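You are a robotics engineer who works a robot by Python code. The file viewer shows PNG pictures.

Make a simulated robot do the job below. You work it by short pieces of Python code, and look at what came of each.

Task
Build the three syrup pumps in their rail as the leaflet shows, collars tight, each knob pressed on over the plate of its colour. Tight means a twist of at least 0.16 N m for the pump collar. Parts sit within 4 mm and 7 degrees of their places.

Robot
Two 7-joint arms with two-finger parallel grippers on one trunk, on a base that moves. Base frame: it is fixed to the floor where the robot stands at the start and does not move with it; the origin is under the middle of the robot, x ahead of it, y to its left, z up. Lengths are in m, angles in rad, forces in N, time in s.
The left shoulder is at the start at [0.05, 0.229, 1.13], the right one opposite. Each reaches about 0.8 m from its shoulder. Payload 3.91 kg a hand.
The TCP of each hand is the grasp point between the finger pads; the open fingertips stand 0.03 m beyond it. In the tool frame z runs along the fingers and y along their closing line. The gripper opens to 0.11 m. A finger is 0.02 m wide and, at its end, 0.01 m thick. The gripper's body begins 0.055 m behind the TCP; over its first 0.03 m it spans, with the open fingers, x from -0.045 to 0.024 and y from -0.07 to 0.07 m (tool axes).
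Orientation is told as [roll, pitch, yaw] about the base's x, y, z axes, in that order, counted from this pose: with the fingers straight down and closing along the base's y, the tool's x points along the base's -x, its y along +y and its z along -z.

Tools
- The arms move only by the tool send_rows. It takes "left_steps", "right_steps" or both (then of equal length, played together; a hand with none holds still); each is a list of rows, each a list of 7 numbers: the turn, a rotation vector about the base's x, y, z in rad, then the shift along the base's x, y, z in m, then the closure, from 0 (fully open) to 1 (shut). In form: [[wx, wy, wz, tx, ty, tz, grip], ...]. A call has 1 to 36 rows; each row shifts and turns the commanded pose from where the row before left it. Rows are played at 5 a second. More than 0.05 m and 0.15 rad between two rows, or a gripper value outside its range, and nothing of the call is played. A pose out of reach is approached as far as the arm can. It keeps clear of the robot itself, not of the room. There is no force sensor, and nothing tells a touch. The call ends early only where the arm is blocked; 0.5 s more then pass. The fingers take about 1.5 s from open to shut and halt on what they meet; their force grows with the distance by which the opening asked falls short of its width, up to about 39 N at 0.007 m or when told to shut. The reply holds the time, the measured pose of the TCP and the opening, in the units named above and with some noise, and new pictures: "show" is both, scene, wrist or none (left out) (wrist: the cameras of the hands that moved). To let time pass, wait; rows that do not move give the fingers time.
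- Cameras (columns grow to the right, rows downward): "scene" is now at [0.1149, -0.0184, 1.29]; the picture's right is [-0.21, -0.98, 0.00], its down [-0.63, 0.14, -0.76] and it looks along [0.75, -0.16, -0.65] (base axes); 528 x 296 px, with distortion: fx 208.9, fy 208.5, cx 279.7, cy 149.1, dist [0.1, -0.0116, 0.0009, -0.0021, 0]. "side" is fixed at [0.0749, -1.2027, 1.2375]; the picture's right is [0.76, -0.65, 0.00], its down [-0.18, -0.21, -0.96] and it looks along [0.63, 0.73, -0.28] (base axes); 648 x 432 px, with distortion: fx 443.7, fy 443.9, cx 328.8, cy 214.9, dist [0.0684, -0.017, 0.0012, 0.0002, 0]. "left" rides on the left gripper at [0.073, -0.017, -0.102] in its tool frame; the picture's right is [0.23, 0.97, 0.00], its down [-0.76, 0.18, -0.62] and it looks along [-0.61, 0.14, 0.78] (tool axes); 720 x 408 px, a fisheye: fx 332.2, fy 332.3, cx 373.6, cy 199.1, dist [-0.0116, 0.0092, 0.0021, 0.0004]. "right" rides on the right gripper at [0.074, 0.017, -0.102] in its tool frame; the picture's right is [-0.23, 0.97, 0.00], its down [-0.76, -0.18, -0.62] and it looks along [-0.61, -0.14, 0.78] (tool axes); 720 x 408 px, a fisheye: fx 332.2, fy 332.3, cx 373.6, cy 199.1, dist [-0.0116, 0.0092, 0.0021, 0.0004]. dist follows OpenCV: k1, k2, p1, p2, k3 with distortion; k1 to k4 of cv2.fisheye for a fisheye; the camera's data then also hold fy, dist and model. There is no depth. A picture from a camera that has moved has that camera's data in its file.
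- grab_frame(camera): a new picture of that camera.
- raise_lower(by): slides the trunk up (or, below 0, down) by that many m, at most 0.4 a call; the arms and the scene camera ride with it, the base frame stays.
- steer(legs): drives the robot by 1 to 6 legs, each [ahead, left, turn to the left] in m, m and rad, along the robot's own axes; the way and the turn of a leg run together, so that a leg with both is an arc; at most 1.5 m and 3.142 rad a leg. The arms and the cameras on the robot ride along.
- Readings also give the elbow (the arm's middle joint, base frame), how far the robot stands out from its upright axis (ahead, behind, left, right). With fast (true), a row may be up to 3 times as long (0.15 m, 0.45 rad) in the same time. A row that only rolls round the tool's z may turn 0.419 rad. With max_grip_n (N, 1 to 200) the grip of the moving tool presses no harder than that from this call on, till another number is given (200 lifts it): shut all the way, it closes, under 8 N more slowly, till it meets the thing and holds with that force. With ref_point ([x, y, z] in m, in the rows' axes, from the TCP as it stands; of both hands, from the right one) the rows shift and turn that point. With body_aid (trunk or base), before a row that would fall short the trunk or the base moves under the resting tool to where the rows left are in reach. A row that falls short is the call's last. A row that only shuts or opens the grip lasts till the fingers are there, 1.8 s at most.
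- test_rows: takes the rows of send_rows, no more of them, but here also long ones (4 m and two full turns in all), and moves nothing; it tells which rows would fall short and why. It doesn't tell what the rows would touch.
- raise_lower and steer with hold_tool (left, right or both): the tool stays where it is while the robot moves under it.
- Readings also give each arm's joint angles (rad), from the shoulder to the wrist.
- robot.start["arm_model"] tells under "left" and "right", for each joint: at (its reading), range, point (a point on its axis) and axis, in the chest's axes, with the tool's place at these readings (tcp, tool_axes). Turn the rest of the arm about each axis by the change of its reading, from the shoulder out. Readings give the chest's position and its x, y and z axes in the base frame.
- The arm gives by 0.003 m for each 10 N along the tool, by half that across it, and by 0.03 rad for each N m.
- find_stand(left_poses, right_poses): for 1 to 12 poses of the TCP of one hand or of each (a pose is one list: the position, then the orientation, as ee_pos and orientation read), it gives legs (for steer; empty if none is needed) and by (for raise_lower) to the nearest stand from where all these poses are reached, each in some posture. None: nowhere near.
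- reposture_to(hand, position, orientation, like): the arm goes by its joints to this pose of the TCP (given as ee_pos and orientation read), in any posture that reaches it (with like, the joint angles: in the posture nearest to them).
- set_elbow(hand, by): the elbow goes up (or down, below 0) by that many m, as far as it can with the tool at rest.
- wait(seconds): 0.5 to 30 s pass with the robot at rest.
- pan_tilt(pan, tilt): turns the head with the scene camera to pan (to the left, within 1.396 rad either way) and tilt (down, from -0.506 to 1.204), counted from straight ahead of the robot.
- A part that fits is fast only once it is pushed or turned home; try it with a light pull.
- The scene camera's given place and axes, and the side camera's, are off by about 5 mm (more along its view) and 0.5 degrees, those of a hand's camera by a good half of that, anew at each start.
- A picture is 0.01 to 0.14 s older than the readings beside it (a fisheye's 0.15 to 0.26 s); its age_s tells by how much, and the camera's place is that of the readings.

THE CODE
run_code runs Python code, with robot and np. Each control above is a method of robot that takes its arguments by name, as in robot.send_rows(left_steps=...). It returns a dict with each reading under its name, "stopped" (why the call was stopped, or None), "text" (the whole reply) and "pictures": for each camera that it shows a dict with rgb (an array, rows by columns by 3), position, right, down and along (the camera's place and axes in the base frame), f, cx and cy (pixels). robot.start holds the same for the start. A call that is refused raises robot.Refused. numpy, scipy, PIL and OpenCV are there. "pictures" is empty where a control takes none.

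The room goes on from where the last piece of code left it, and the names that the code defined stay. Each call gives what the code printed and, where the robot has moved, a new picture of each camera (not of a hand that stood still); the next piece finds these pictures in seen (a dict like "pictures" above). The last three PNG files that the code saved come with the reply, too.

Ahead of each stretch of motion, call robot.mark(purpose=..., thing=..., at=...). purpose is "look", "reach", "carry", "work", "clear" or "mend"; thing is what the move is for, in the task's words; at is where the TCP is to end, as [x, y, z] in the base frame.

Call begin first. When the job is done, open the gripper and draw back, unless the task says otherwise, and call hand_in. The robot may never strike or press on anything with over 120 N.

Request:
begin()

```text
The code runs in /workdir/runs/start0.
t: 0.0
left_ee_pos: [0.3468, 0.0618, 1.176]
left_orientation: [-0.003, 0.0, 0.002]
left_width: 0.1104
left_joint angles: [1.972, 0.415, -1.246, 1.78, 2.065, -1.937, 1.522]
left_elbow: [0.3144, 0.3371, 1.2483]
right_ee_pos: [0.3873, -0.285, 1.1212]
right_orientation: [0.001, 0.0, 0.0]
right_width: 0.11
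right_joint angles: [-0.349, 2.293, 0.606, 1.906, -0.89, 1.478, -2.492]
right_elbow: [0.1375, -0.452, 1.3264]
trunk travel left (down, up): [-0.35, 0.153]
robot x, y, heading: [0.0021, 0.0001, 0.003]
stands out: [0.435, 0.295, 0.4, 0.529]
chest position: [0.0006, 0.0006, 1.1308]
chest axes: [[1.0, 0.0, 0.0], [0.0, 1.0, 0.0], [0.0, 0.0, 1.0]]
head pan, tilt: [-0.211, 0.702]
at 0 s; pictures: scene, right, left, side
```

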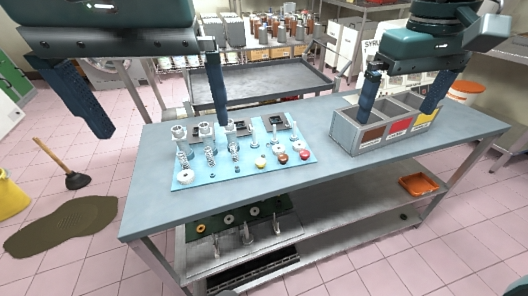

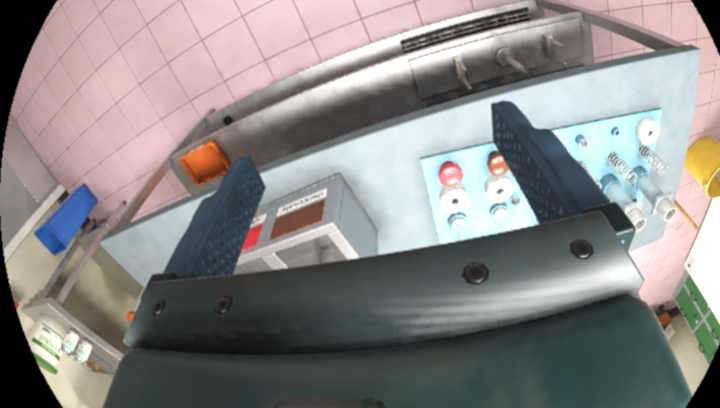

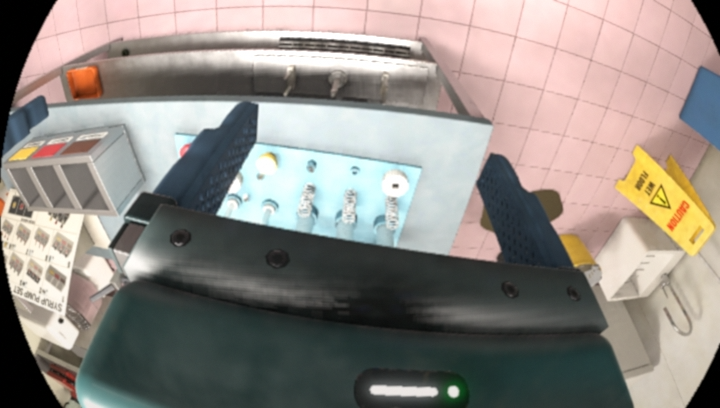

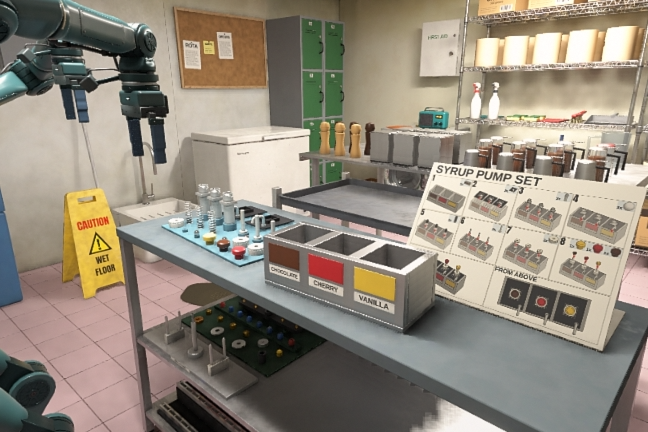

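```python
import numpy as np, cv2
from PIL import Image
print(robot.start.keys())
for k,v in robot.start['pictures'].items():
    print(k,{a:(b if a!='rgb' else b.shape) for a,b in v.items()})
print(robot.start['arm_model'])
def crop(p,box,s,name):
    im=Image.fromarray(p['rgb'] if isinstance(p,dict) else p).crop(box)
    im=im.resize((int(im.width*s),int(im.height*s)),Image.BICUBIC); im.save(name)
P=robot.start['pictures']
crop(P['side'],(400,150,648,360),5,'a.png')
crop(P['side'],(150,170,320,280),7,'b.png')
crop(P['scene'],(150,95,340,205),7,'c.png')
```

```text
dict_keys(['stopped', 'text', 't', 'left_ee_pos', 'left_orientation', 'left_width', 'left_joint angles', 'left_elbow', 'right_ee_pos', 'right_orientation', 'right_width', 'right_joint angles', 'right_elbow', 'trunk travel left (down, up)', 'robot x, y, heading', 'stands out', 'chest position', 'chest axes', 'head pan, tilt', 'pictures', 'arm_model'])
scene {'position': array([ 0.1149, -0.0184,  1.29  ]), 'right': array([-0.2098, -0.9777,  0.    ]), 'down': array([-0.6316,  0.1355, -0.7634]), 'along': array([ 0.7464, -0.1602, -0.646 ]), 'f': 208.9, 'cx': 279.7, 'cy': 149.1, 'fy': 208.5, 'dist': array([ 0.1   , -0.0116,  0.0009, -0.0021,  0.    ]), 'model': 'radial', 'age_s': 0.04, 'rgb': (296, 528, 3)}
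right {'position': array([ 0.3141, -0.2671,  1.2216]), 'right': array([2.273e-01, 9.738e-01, 2.000e-04]), 'down': array([ 0.7613, -0.1779,  0.6235]), 'along': array([ 0.6072, -0.1415, -0.7818]), 'f': 332.2, 'cx': 373.6, 'cy': 199.1, 'fy': 332.3, 'dist': array([-0.0116,  0.0092,  0.0021,  0.0004]), 'model': 'fisheye', 'age_s': 0.184, 'rgb': (408, 720, 3)}
left {'position': array([0.2741, 0.0432, 1.2784]), 'right': array([-2.290e-01,  9.734e-01, -4.000e-04]), 'down': array([0.7605, 0.1791, 0.6241]), 'along': array([ 0.6076,  0.1426, -0.7814]), 'f': 332.2, 'cx': 373.6, 'cy': 199.1, 'fy': 332.3, 'dist': array([-0.0116,  0.0092,  0.0021,  0.0004]), 'model': 'fisheye', 'age_s': 0.225, 'rgb': (408, 720, 3)}
side {'position': array([ 0.0749, -1.2027,  1.2375]), 'right': array([ 0.7575, -0.6528,  0.    ]), 'down': array([-0.1816, -0.2108, -0.9605]), 'along': array([ 0.6271,  0.7276, -0.2782]), 'f': 443.7, 'cx': 328.8, 'cy': 214.9, 'fy': 443.9, 'dist': array([ 0.0684, -0.017 ,  0.0012,  0.0002,  0.    ]), 'model': 'radial', 'age_s': 0.114, 'rgb': (432, 648, 3)}
{'left': {'at': [1.97257, 0.41609, -1.24686, 1.78058, 2.06455, -1.93662, 1.52158], 'range': [[-1.15192, 2.96706], [-0.40143, 2.56563], [-2.56563, 2.56563], [0.03491, 2.51327], [-2.86234, 2.86234], [-2.00713, 2.00713], [-3.00197, 3.00197]], 'point': [[0.05, 0.1646, 0.0], [0.05, 0.229, 0.0], [0.1283, 0.2666, 0.0333], [0.3155, 0.3369, 0.1197], [0.3376, 0.2517, 0.163], [0.3473, 0.0615, 0.2361], [0.3473, 0.0615, 0.1811]], 'axis': [[0.0, -1.0, 0.0], [-0.391, 0.0, 0.9204], [-0.8419, -0.4042, -0.3576], [0.489, -0.2911, -0.8223], [-0.0479, 0.9323, -0.3585], [-0.9987, -0.0511, 0.0005], [0.0005, 0.0009, 1.0]], 'slides': [False, False, False, False, False, False, False], 'tcp': [0.3472, 0.0614, 0.0461], 'tool_axes': [[-1.0, -0.0018, 0.0005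], [-0.0018, 1.0, -0.0009], [-0.0005, -0.0009, -1.0]]}, 'right': {'at': [-0.34924, 2.29424, 0.60528, 1.90573, -0.89012, 1.47847, -2.49216], 'range': [[-1.15192, 2.96706], [-0.40143, 2.56563], [-2.56563, 2.56563], [0.03491, 2.51327], [-2.86234, 2.86234], [-2.00713, 2.00713], [-3.00197, 3.00197]], 'point': [[0.05, -0.1646, 0.0], [0.05, -0.229, 0.0], [0.0711, -0.2987, 0.0578], [0.1386, -0.4538, 0.1952], [0.2251, -0.4077, 0.1989], [0.3868, -0.2849, 0.1802], [0.3869, -0.2849, 0.1252]], 'axis': [[0.0, -1.0, 0.0], [-0.9396, 0.0, 0.3422], [0.2265, -0.7495, 0.622], [-0.3237, 0.5444, 0.7739], [0.7931, 0.6021, -0.0918], [-0.6047, 0.7964, -0.0001], [0.0003, 0.0001, -1.0]], 'slides': [False, False, False, False, False, False, False], 'tcp': [0.3869, -0.2848, -0.0098], 'tool_axes': [[-1.0, 0.0001, -0.0003], [0.0001, 1.0, 0.0001], [0.0003, 0.0001, -1.0]]}}
at 0 s; pictures: a.png, b.png, c.png
```

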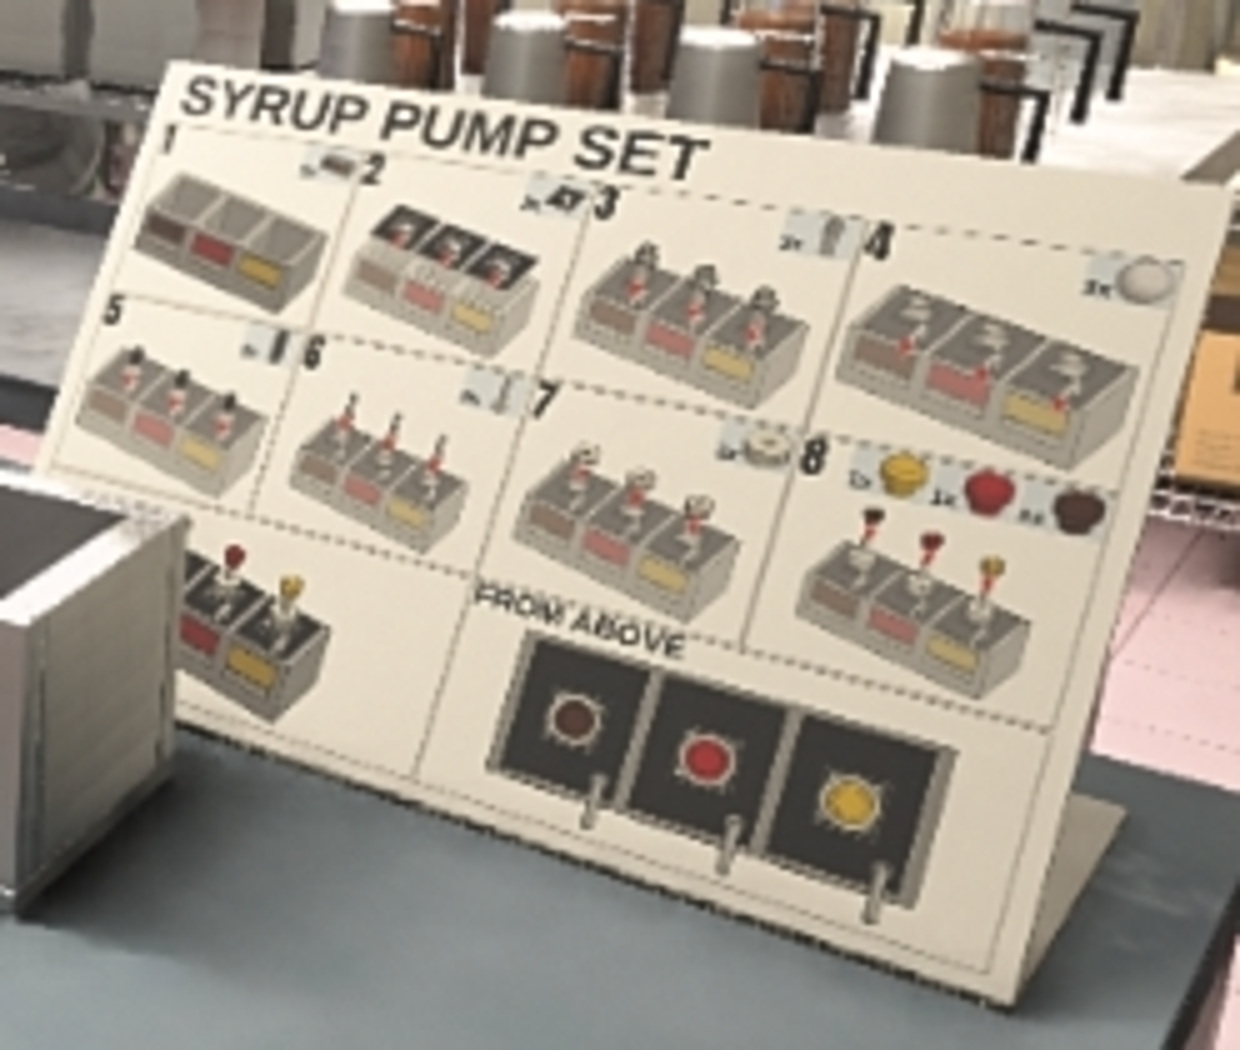

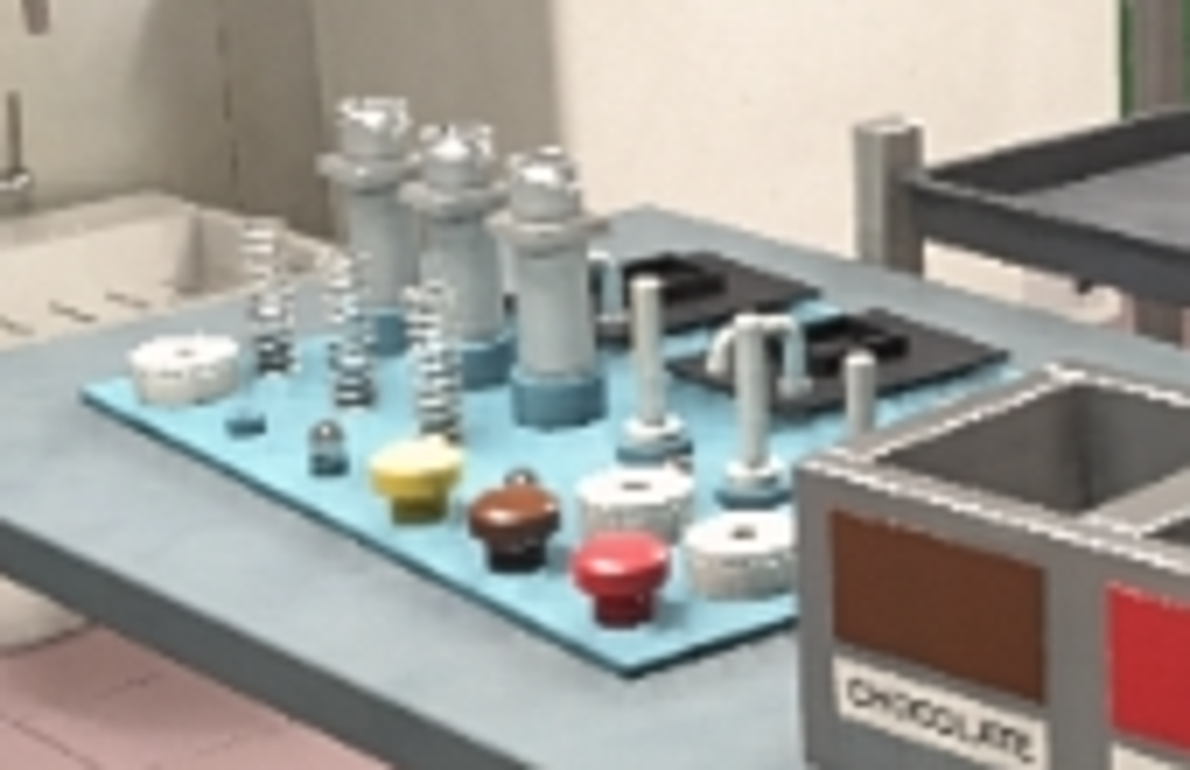

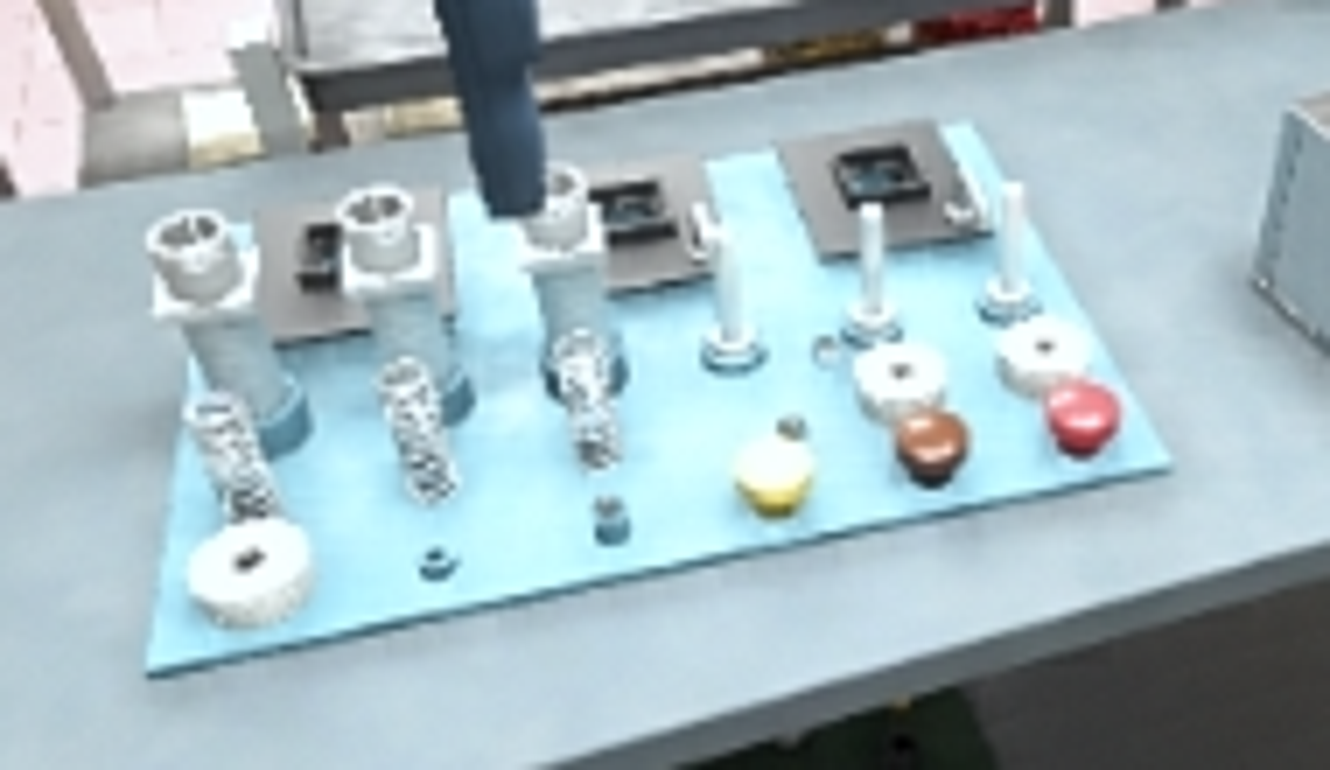

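```python
import numpy as np, cv2
from scipy.spatial.transform import Rotation as Rot
from scipy.optimize import least_squares
def Kmat(p): return np.array([[p['f'],0,p['cx']],[0,p.get('fy',p['f']),p['cy']],[0,0,1.]])
def Rcam(p):
    R=np.array([p['right'],p['down'],p['along']],float)
    u,s,vt=np.linalg.svd(R); return u@vt
def proj(p,X):
    X=np.atleast_2d(np.array(X,float)); c=(X-p['position'])@Rcam(p).T
    d=np.array(p['dist'],float)
    if p['model']=='fisheye':
        r=np.hypot(c[:,0],c[:,1]); th=np.arctan2(r,c[:,2])
        td=th*(1+d[0]*th**2+d[1]*th**4+d[2]*th**6+d[3]*th**8)
        s=td/np.maximum(r,1e-12); x=c[:,0]*s; y=c[:,1]*s
    else:
        a=c[:,0]/c[:,2]; b=c[:,1]/c[:,2]; r2=a*a+b*b
        k=1+d[0]*r2+d[1]*r2**2+d[4]*r2**3
        x=a*k+2*d[2]*a*b+d[3]*(r2+2*a*a); y=b*k+d[2]*(r2+2*b*b)+2*d[3]*a*b
    return np.c_[p['f']*x+p['cx'],p['fy']*y+p['cy']]
def ray(p,uv):
    uv=np.array(uv,float).reshape(-1,1,2); d=np.array(p['dist'],float)
    if p['model']=='fisheye':
        x=(uv[:,0,0]-p['cx'])/p['f']; y=(uv[:,0,1]-p['cy'])/p['fy']; td=np.hypot(x,y); th=td.copy()
        for i in range(20): th=td/(1+d[0]*th**2+d[1]*th**4+d[2]*th**6+d[3]*th**8)
        s=np.sin(th)/np.maximum(td,1e-12); c=np.c_[x*s,y*s,np.cos(th)]
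    else:
        n=cv2.undistortPointsIter(uv,Kmat(p),d,None,None,(3,50,1e-10)).reshape(-1,2); c=np.c_[n,np.ones(len(n))]
        c/=np.linalg.norm(c,axis=1)[:,None]
    return c@Rcam(p)
def onz(p,uv,z):
    r=ray(p,uv); t=(z-p['position'][2])/r[:,2]; o=p['position']+r*t[:,None]
    return o[0] if len(o)==1 else o
def tri(obs):
    A=np.zeros((3,3));b=np.zeros(3)
    for p,uv in obs:
        r=ray(p,uv)[0]; M=np.eye(3)-np.outer(r,r); A+=M; b+=M@p['position']
    X=np.linalg.solve(A,b)
    return X,[np.round(proj(p,X)[0]-np.array(uv),1) for p,uv in obs]
def avg(cam,n=6):
    fs=[robot.grab_frame(camera=cam) for i in range(n)]
    ps=[f['pictures'][cam] for f in fs]
    p=dict(ps[-1]); p['rgb']=np.clip(np.mean([q['rgb'].astype(float) for q in ps],0)+.5,0,255).astype(np.uint8)
    for k in ['position','right','down','along']: p[k]=np.mean([q[k] for q in ps],0)
    return p
np.set_printoptions(precision=4,suppress=True,linewidth=160)
r=robot.grab_frame(camera='side'); print(r['text'])
S0={c:avg(c,10) for c in ['scene','side','left','right']}
print(robot.grab_frame(camera='side')['text'])
def zoom(p,box,s,name,gam=1.0,grid=10,pts=None,lines=None):
    a=p['rgb'] if isinstance(p,dict) else p
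    x0,y0,x1,y1=[int(v) for v in box]
    M=np.array([[s,0,(0.5-x0)*s-0.5],[0,s,(0.5-y0)*s-0.5]],float)
    im=cv2.warpAffine(a,M,(int((x1-x0)*s),int((y1-y0)*s)),flags=cv2.INTER_LANCZOS4)
    if gam!=1: im=(255*(im/255.)**gam).astype(np.uint8)
    im=np.ascontiguousarray(im)
    T=lambda u,v:(int(round((u+.5-x0)*s-.5)),int(round((v+.5-y0)*s-.5)))
    if grid:
        for u in range((x0//grid+1)*grid,x1,grid):
            cv2.line(im,(T(u,0)[0],0),(T(u,0)[0],8),(255,0,0),1); cv2.putText(im,str(u),(T(u,0)[0]-12,20),0,0.4,(255,0,0),1)
        for v in range((y0//grid+1)*grid,y1,grid):
            cv2.line(im,(0,T(0,v)[1]),(8,T(0,v)[1]),(255,0,0),1); cv2.putText(im,str(v),(10,T(0,v)[1]+4),0,0.4,(255,0,0),1)
    if pts is not None:
        for u,v in pts: cv2.drawMarker(im,T(u,v),(255,0,255),cv2.MARKER_CROSS,9,1)
    if lines is not None:
        for L in lines: cv2.polylines(im,[np.array([T(u,v) for u,v in L],np.int32)],False,(255,0,255),1,cv2.LINE_AA)
    if name: Image.fromarray(im).save(name)
    return im
zoom(S0['left'],(160,120,440,260),5,'a.png',gam=1.8,grid=20)
zoom(S0['right'],(410,90,700,260),5,'b.png',gam=1.8,grid=20)
zoom(S0['scene'],(160,105,330,200),8,'c.png',gam=1.8)
```

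```text
taken
taken
at 0 s; pictures: a.png, b.png, c.png
```

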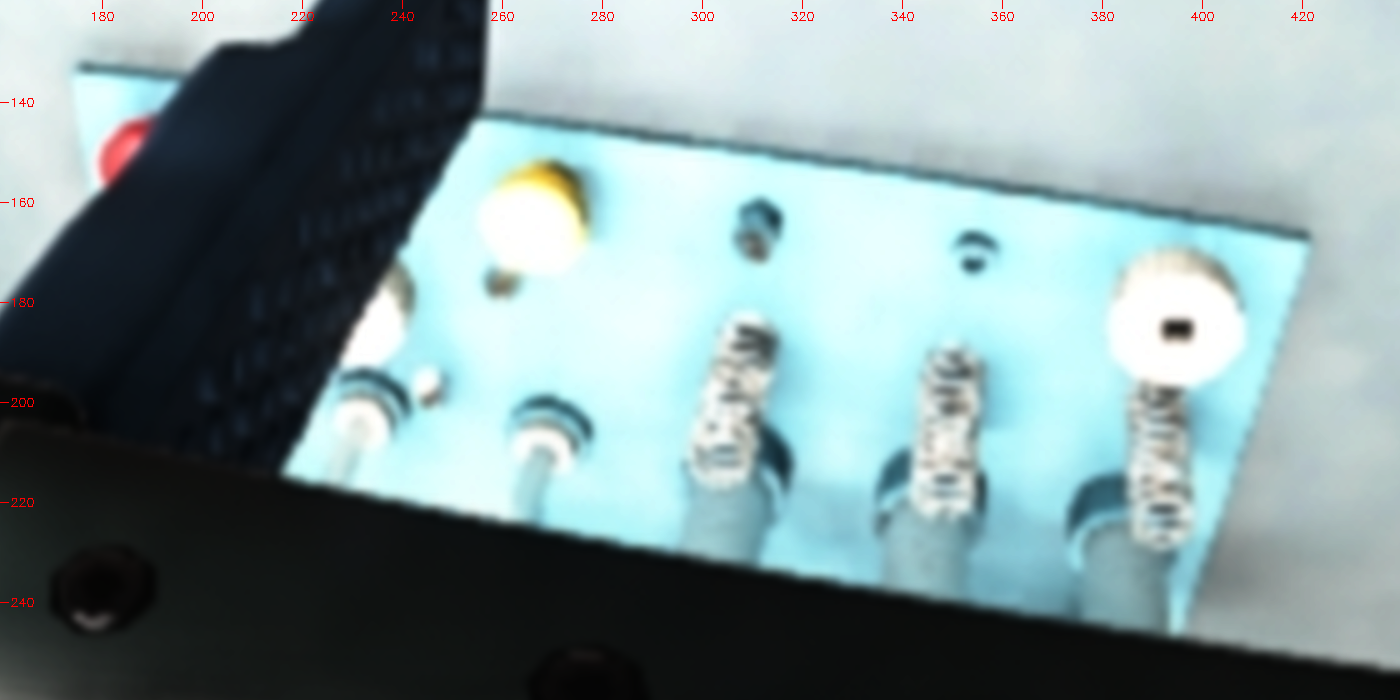

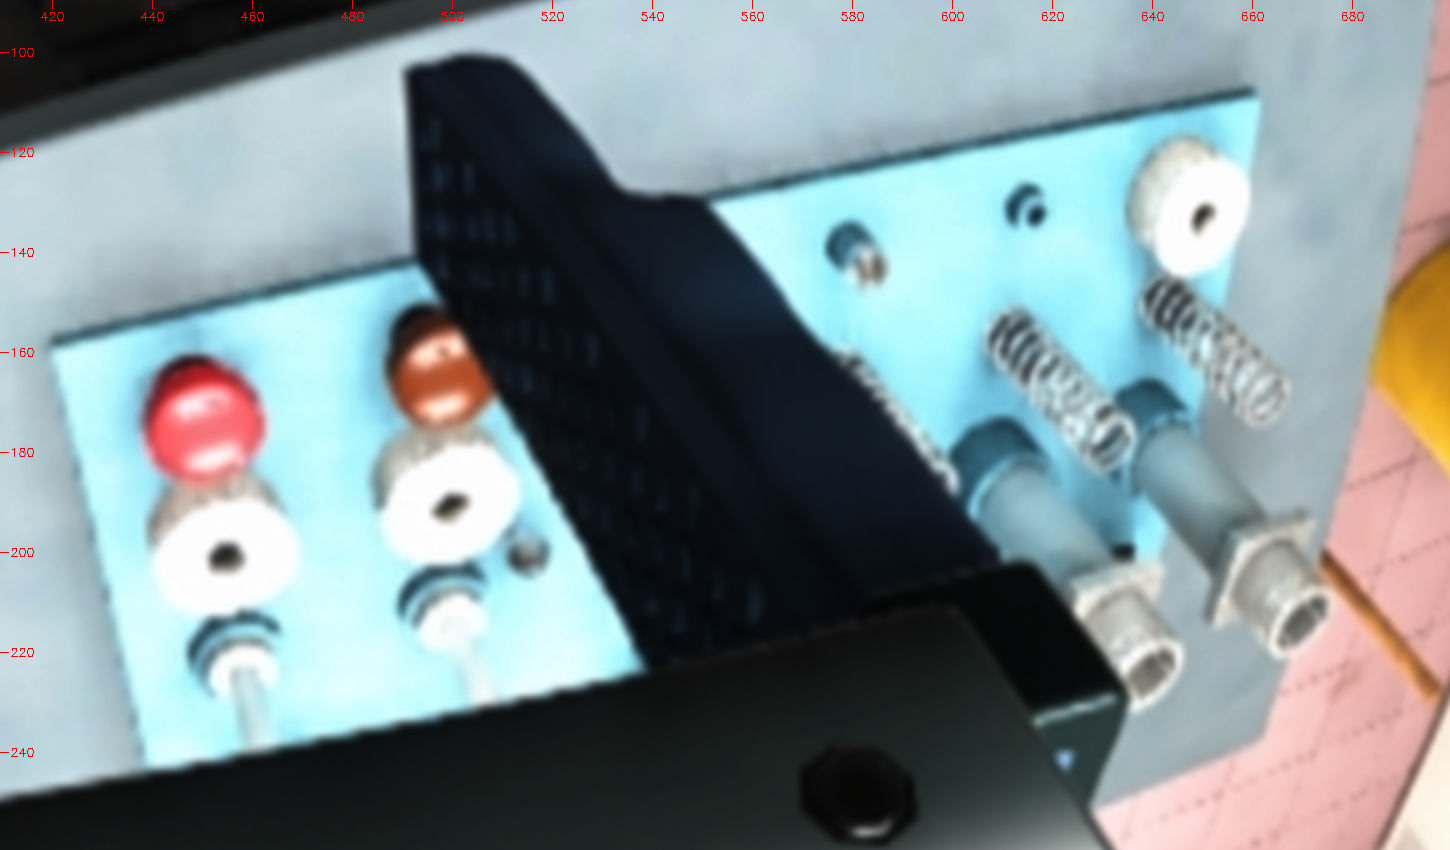

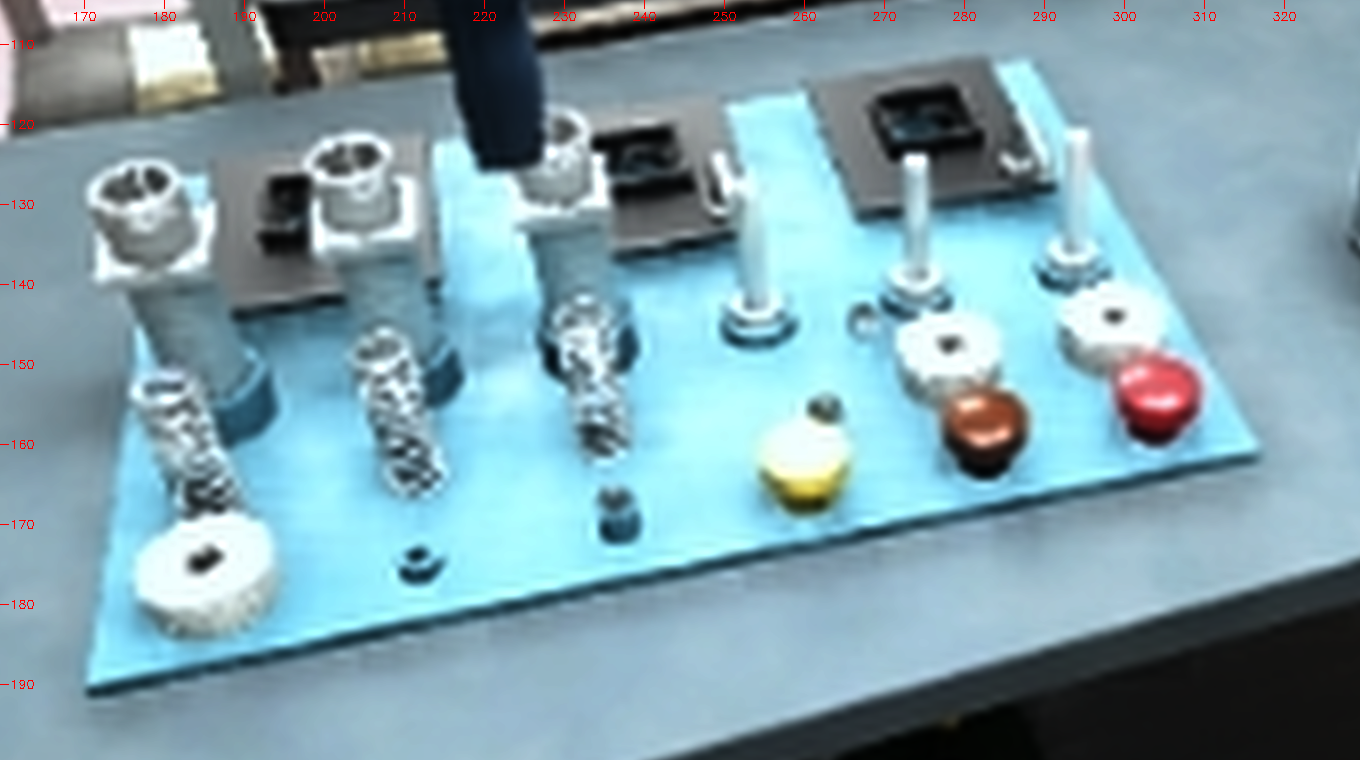

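```python
sc,sd,L0,R0=S0['scene'],S0['side'],S0['left'],S0['right']
def T(name,*obs):
    X,e=tri(obs); print(name,X,[tuple(x) for x in e]); return X
T('trayFL',(sc,(170.3,190.5)),(L0,(421.5,167.5)),(R0,(661,108.5)),(sd,(161.5,225.5)))
T('trayFR',(sc,(317,160.8)),(L0,(174.5,133.5)),(R0,(420,159)),(sd,(239.5,265)))
T('collar1',(sc,(185,174.3)),(L0,(395,185.3)),(R0,(650.3,132.7)),(sd,(176,220)))
T('collar2',(sc,(278.2,147.5)),(R0,(499.7,190.7)),(sd,(240,239)))
T('collar3',(sc,(298.7,144)),(R0,(454.6,200.8)),(sd,(255.7,245.7)))
T('ballA',(sc,(236.6,167)),(L0,(310.7,168.5)),(R0,(583,142.7)),(sd,(196,231.5)))
T('seatB',(sc,(211.7,173.7)),(L0,(354,171.5)),(R0,(616.5,132)))
T('ballC',(sc,(262.5,155.5)),(L0,(260,176)),(sd,(223.7,238.5)))
T('ballD',(sc,(267.5,144.3)),(L0,(245,196.5)),(R0,(515,200.3)))
T('cyl1top',(sc,(176.3,127.7)),(R0,(669.5,213)),(sd,(203,184.5)))
T('cyl2top',(sc,(203,123.8)),(R0,(639.5,224)),(sd,(214.5,188)))
zoom(sd,(405,155,645,355),6,'a.png',grid=0)
zoom(sd,(155,175,305,275),9,'b.png',gam=1.5)
zoom(sd,(255,210,445,340),7,'c.png',gam=1)
```

```text
trayFL [0.5631 0.199  0.7996] [(np.float64(2.2), np.float64(0.7)), (np.float64(1.4), np.float64(2.2)), (np.float64(1.0), np.float64(2.2)), (np.float64(-1.4), np.float64(0.8))]
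trayFR [ 0.5878 -0.2556  0.7985] [(np.float64(1.9), np.float64(1.4)), (np.float64(0.6), np.float64(2.9)), (np.float64(2.2), np.float64(2.0)), (np.float64(-1.0), np.float64(0.6))]
collar1 [0.5963 0.1593 0.8212] [(np.float64(2.1), np.float64(1.0)), (np.float64(1.5), np.float64(2.4)), (np.float64(0.7), np.float64(2.3)), (np.float64(-1.3), np.float64(0.6))]
collar2 [ 0.6626 -0.1347  0.8192] [(np.float64(1.2), np.float64(0.9)), (np.float64(2.9), np.float64(2.8)), (np.float64(-0.1), np.float64(0.6))]
collar3 [ 0.6667 -0.2108  0.819 ] [(np.float64(1.2), np.float64(0.9)), (np.float64(3.1), np.float64(2.9)), (np.float64(-0.2), np.float64(0.7))]
ballA [0.5963 0.0112 0.8188] [(np.float64(1.6), np.float64(1.1)), (np.float64(0.6), np.float64(2.3)), (np.float64(1.9), np.float64(2.3)), (np.float64(-1.0), np.float64(0.8))]
seatB [0.589  0.0855 0.812 ] [(np.float64(2.1), np.float64(1.4)), (np.float64(1.5), np.float64(1.6)), (np.float64(1.9), np.float64(1.4))]
ballC [ 0.6396 -0.0768  0.8122] [(np.float64(1.6), np.float64(1.1)), (np.float64(1.4), np.float64(3.8)), (np.float64(-0.9), np.float64(0.1))]
ballD [ 0.6901 -0.1054  0.8142] [(np.float64(2.3), np.float64(1.5)), (np.float64(1.4), np.float64(2.6)), (np.float64(2.5), np.float64(0.8))]
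cyl1top [0.7052 0.1734 0.918 ] [(np.float64(0.7), np.float64(0.8)), (np.float64(1.6), np.float64(3.4)), (np.float64(-0.6), np.float64(1.1))]
cyl2top [0.7086 0.0975 0.9195] [(np.float64(0.6), np.float64(1.0)), (np.float64(1.5), np.float64(3.4)), (np.float64(-0.5), np.float64(0.9))]
at 0 s; pictures: a.png, b.png, c.png
```

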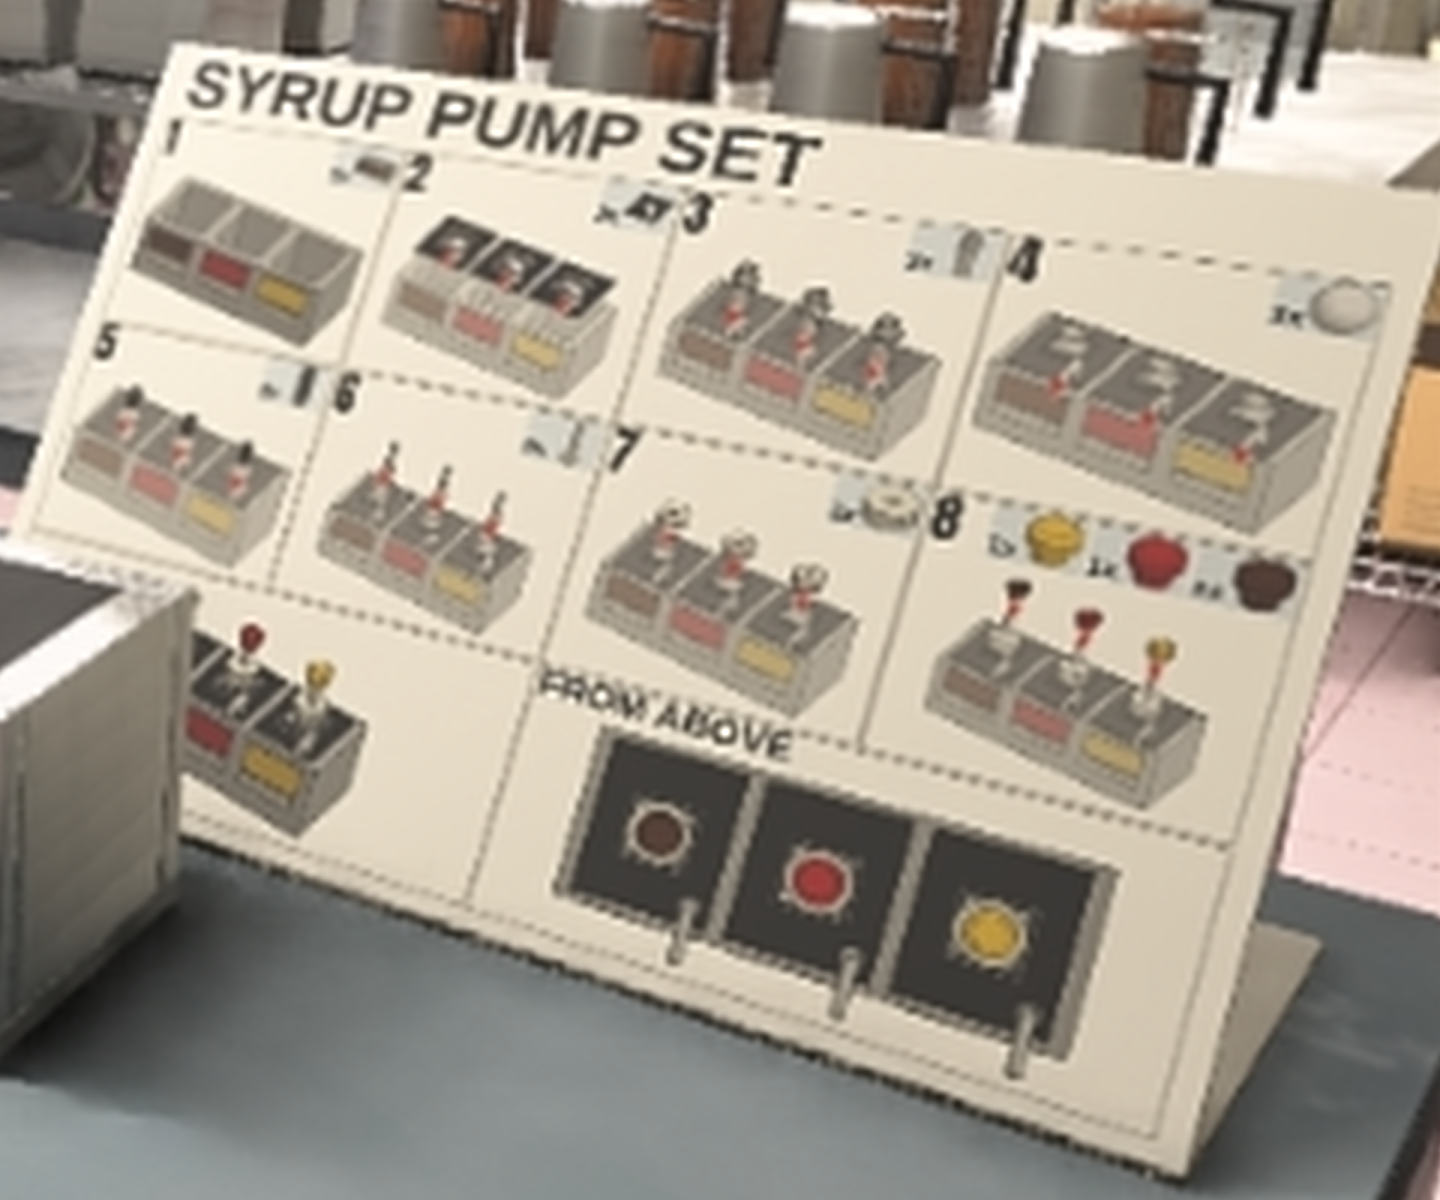

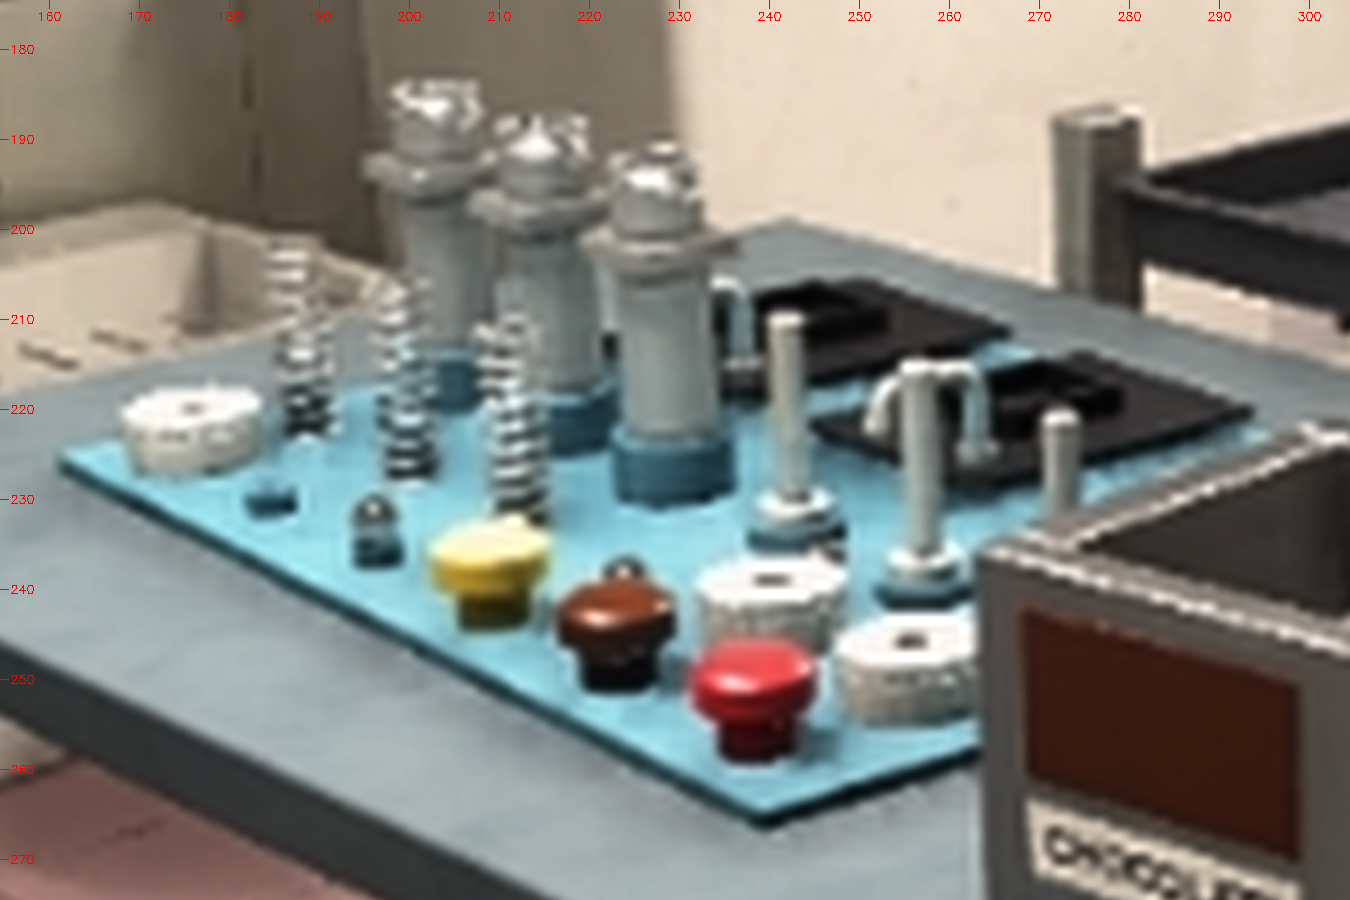

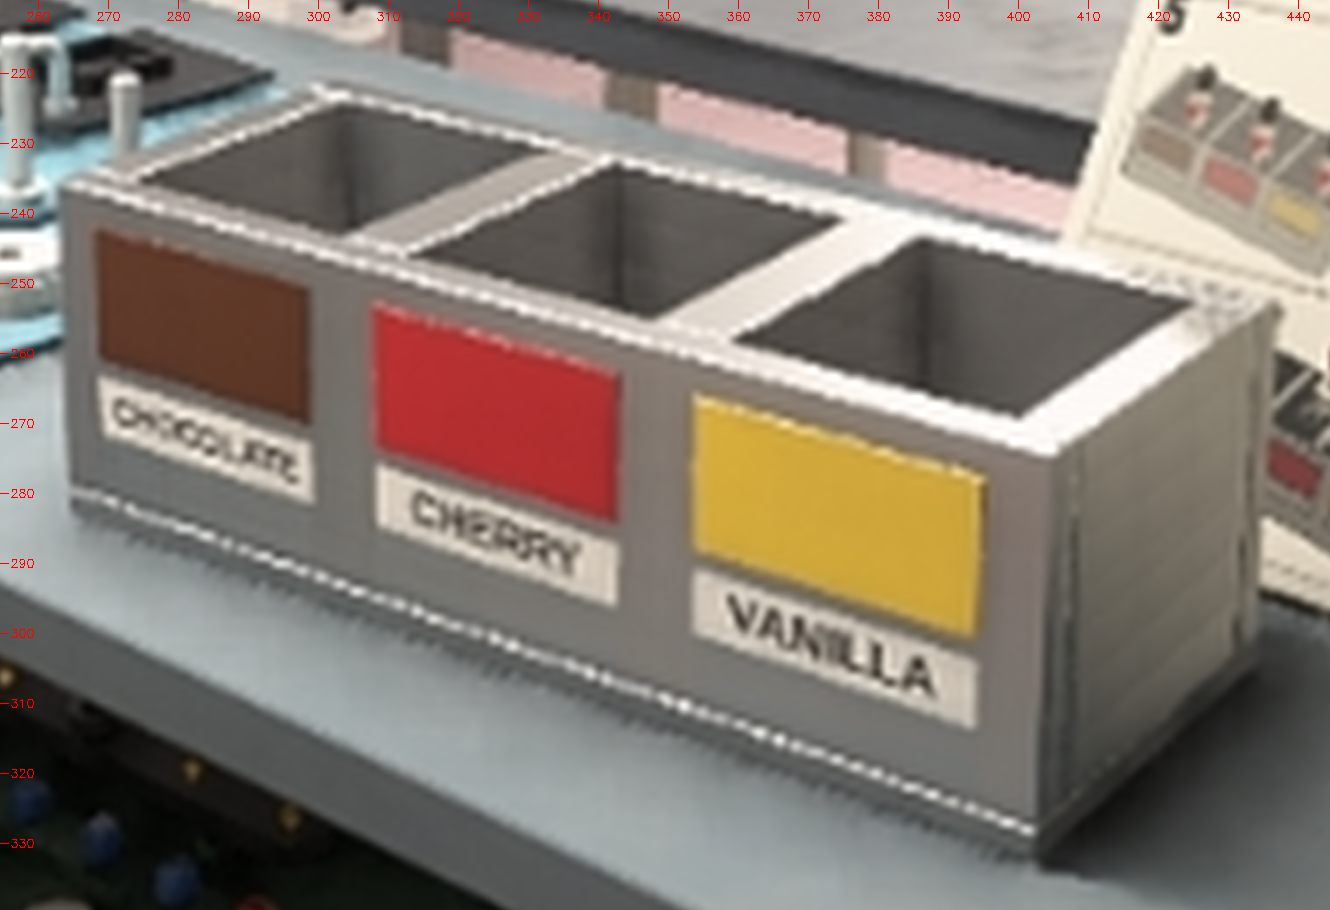

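```python
zoom(sc,(320,75,460,170),10,'a.png')
zoom(L0,(0,100,170,340),5,'b.png',grid=20)
zoom(R0,(220,160,400,290),7,'c.png',grid=20)
for n,uv in dict(FL=(119,238),BL=(144,125),FR=(511,127),BR=(440,86)).items(): print(n,onz(sc,uv,0.797))
```

```text
FL [0.4495 0.2917 0.797 ]
BL [0.9477 0.3633 0.797 ]
FR [ 0.6283 -1.0294  0.797 ]
BR [ 1.0113 -1.0738  0.797 ]
at 0 s; pictures: a.png, b.png, c.png
```

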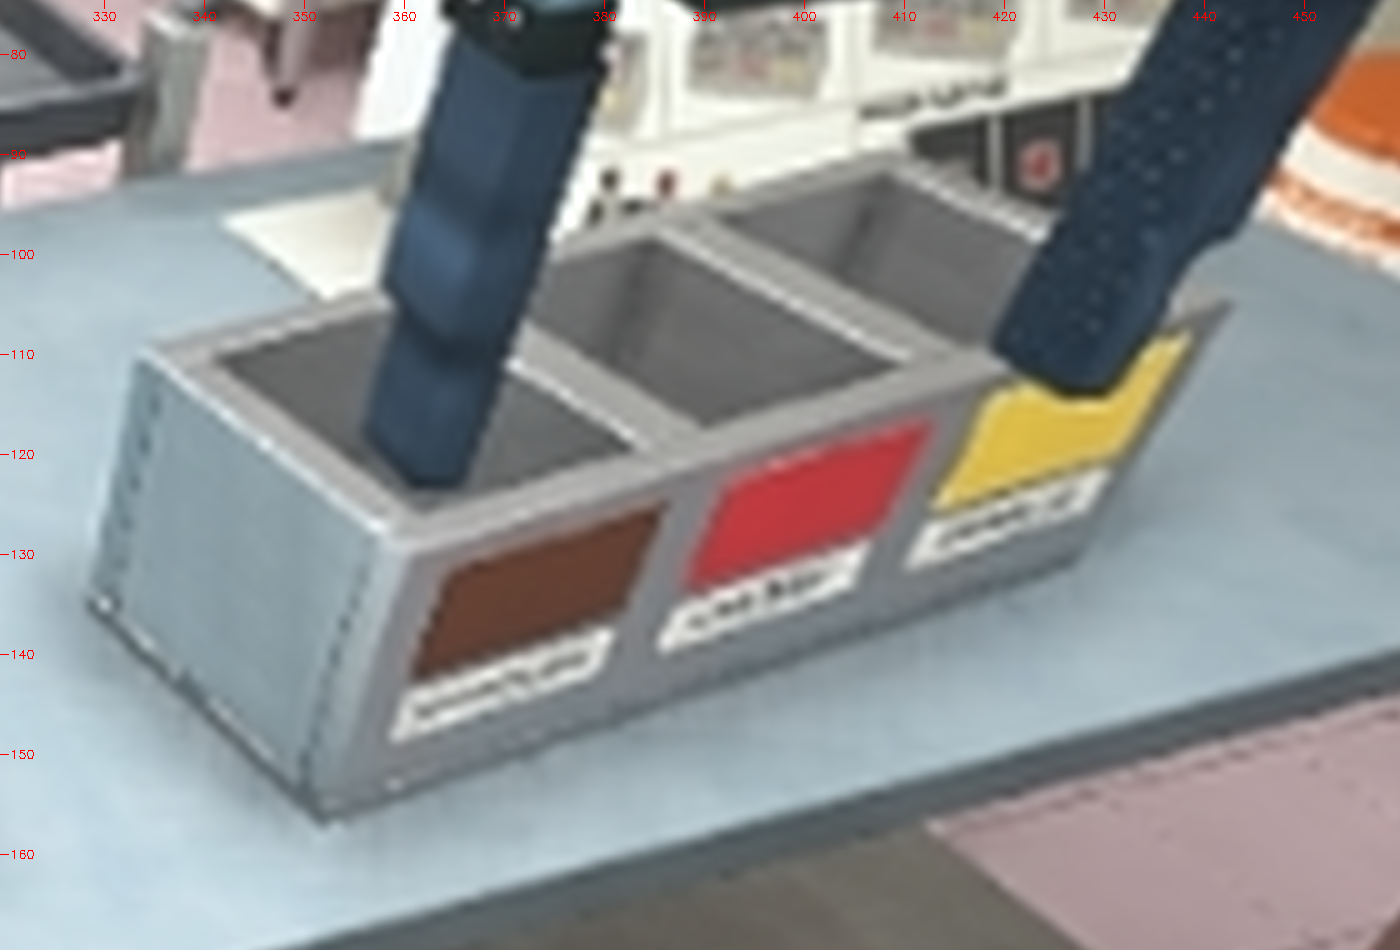

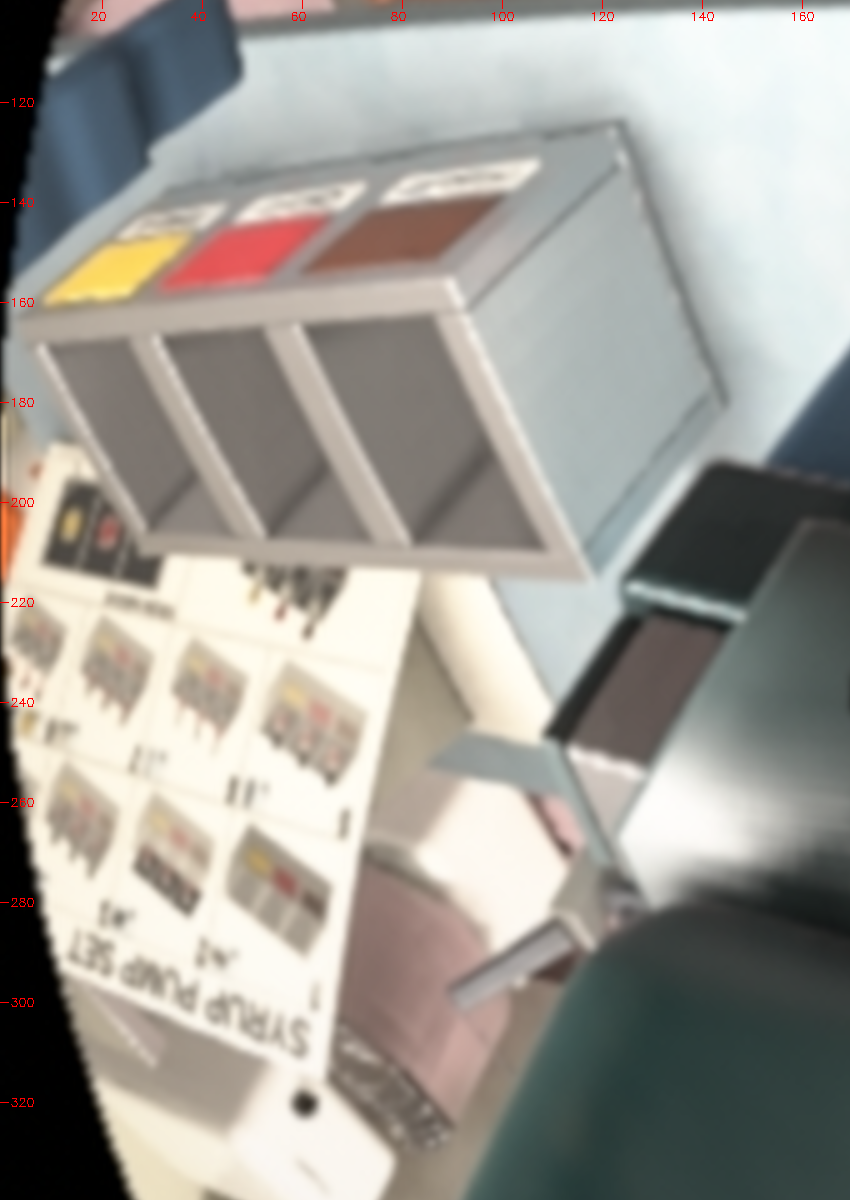

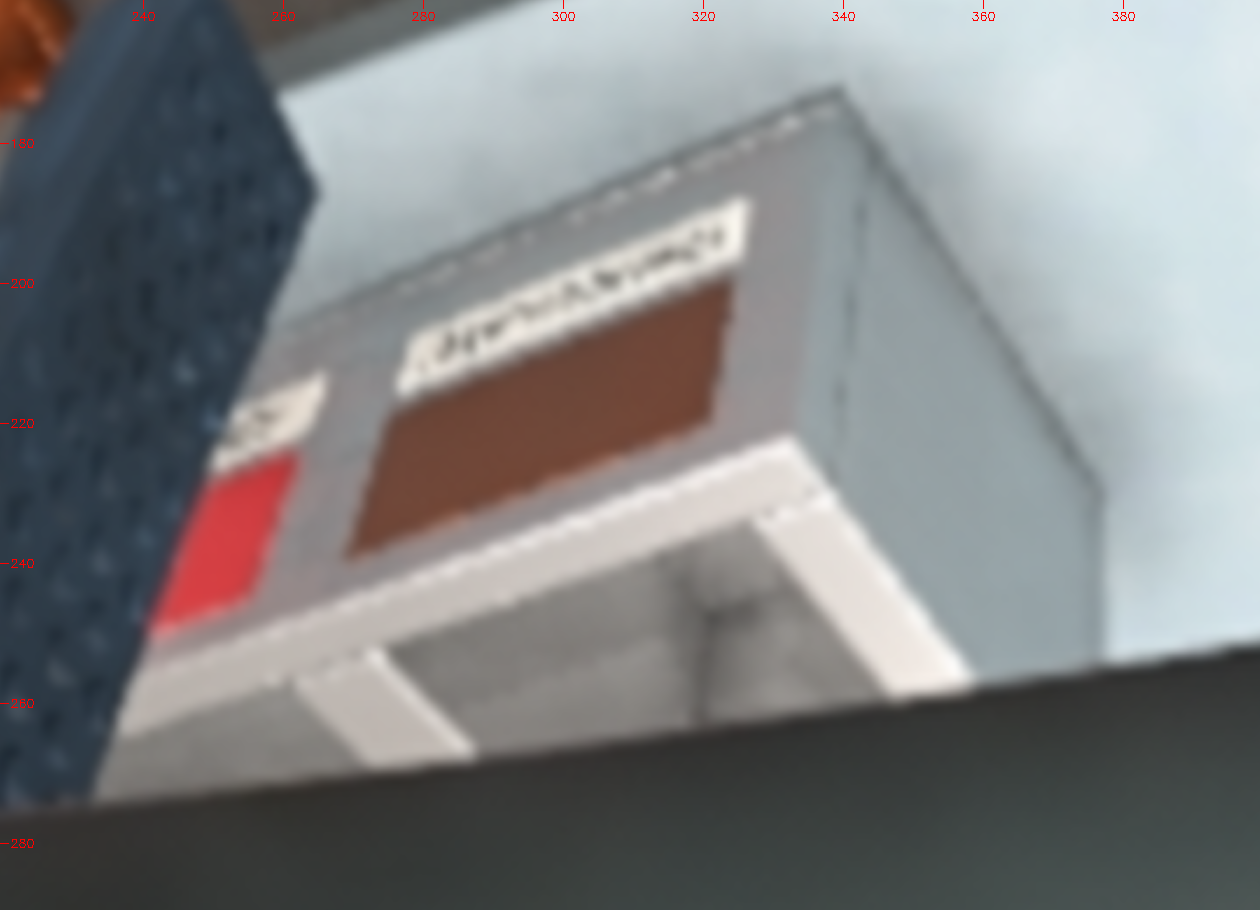

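```python
def T(name,*obs):
    X,e=tri(obs); print(name,X,' '.join('(%.1f,%.1f)'%tuple(x) for x in e)); return X
a=T('rFLt',(sc,(359.3,129)),(sd,(263,235.5)),(L0,(89,155.5)),(R0,(332.5,222)))
b=T('rBLt',(sc,(333.5,109.7)),(sd,(299.5,222)),(L0,(118.5,215.5)))
c=T('rFRt',(sc,(443,104.5)),(sd,(405.5,274.5)),(L0,(3,162)))
d=T('rBRt',(sc,(409,89)),(sd,(437.5,253.5)))
e=T('rFLb',(sc,(352,157)),(sd,(264.5,283)),(L0,(124,123.5)),(R0,(339.5,172)))
print(np.linalg.norm(a-b),np.linalg.norm(a-c),np.degrees(np.arctan2(*(a-c)[[0,1]])))
T('tabFL',(sc,(119,238)),(sd,(116,228)),(L0,(492,122)),(R0,(700,49)))
T('lid3 FR',(sc,(291,127)),(sd,(263,227)))
T('lid3 BR',(sc,(283,111.5)),(sd,(294,220)))
T('lid3 FL',(sc,(266.5,130)),(sd,(245,222)))
T('pl1',(sc,(252.5,127)),(sd,(241.8,209.8)))
T('pl2',(sc,(274,124.3)),(sd,(256.8,215.3)))
T('pl3',(sc,(294.3,121)),(sd,(272.2,220.8)))
def pose(x,y,z,yaw=0,pitch=0): return [x,y,z,0,pitch,yaw]
tray=[pose(0.83,0.13,0.85),pose(0.84,-0.17,0.85),pose(0.6,0.16,0.83),pose(0.62,-0.21,0.83)]
rail=[pose(0.67,-0.41,0.93),pose(0.69,-0.62,0.93),pose(0.69,-0.62,1.05)]
for h in ['left_poses','right_poses']:
    for nm,ps in [('tray',tray),('rail',rail),('both',tray+rail)]:
        try: print(h,nm,robot.find_stand(**{h:ps})['text'])
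        except Exception as ex: print(ex)
```

```text
rFLt [ 0.5848 -0.3797  0.9111] (2.9,1.8) (-0.7,0.3) (0.8,3.2) (3.5,2.5)
rBLt [ 0.7145 -0.3468  0.9119] (1.4,1.4) (-0.3,-0.7) (1.4,2.8)
rFRt [ 0.6628 -0.7287  0.9084] (2.1,1.6) (-1.6,1.0) (0.4,4.7)
rBRt [ 0.8065 -0.6983  0.9094] (-0.1,0.9) (0.6,-1.6)
rFLb [ 0.5837 -0.3808  0.7955] (2.0,1.5) (-0.4,-0.0) (0.4,2.4) (2.2,1.2)
0.13387486450493374 0.35760198559802037 -12.596653077960926
tabFL [0.4507 0.2892 0.7938] (2.1,-0.1) (-2.0,0.6) (0.7,2.9) (0.1,0.9)
lid3 FR [ 0.7102 -0.1878  0.8642] (0.1,1.4) (0.9,-1.6)
lid3 BR [ 0.8207 -0.1837  0.8633] (0.1,1.7) (0.9,-2.0)
lid3 FL [ 0.7071 -0.0991  0.8621] (0.2,2.5) (1.4,-2.6)
pl1 [ 0.7207 -0.0527  0.8806] (0.0,0.5) (0.2,-0.5)
pl2 [ 0.7254 -0.1289  0.8788] (0.0,0.3) (0.2,-0.4)
pl3 [ 0.7288 -0.204   0.8794] (0.0,0.5) (0.3,-0.6)
left_poses tray legs: [[0.15, -0.075, 0.0], [0.0, 0.0, -1.047]]
by: 0.0
left_poses rail legs: [[0.225, -0.525, 0.0], [0.0, 0.0, -0.262]]
by: 0.0
left_poses both legs: [[0.225, -0.375, 0.0], [0.0, 0.0, -0.524]]
by: 0.0
right_poses tray legs: [[0.15, 0.0, 0.0], [0.0, 0.0, 1.047]]
by: 0.0
right_poses rail legs: [[0.15, -0.225, 0.0], [0.0, 0.0, 0.262]]
by: 0.0
right_poses both legs: [[0.15, -0.15, 0.0], [0.0, 0.0, 1.047]]
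by: -0.1
at 0 s; pictures: scene, side
```

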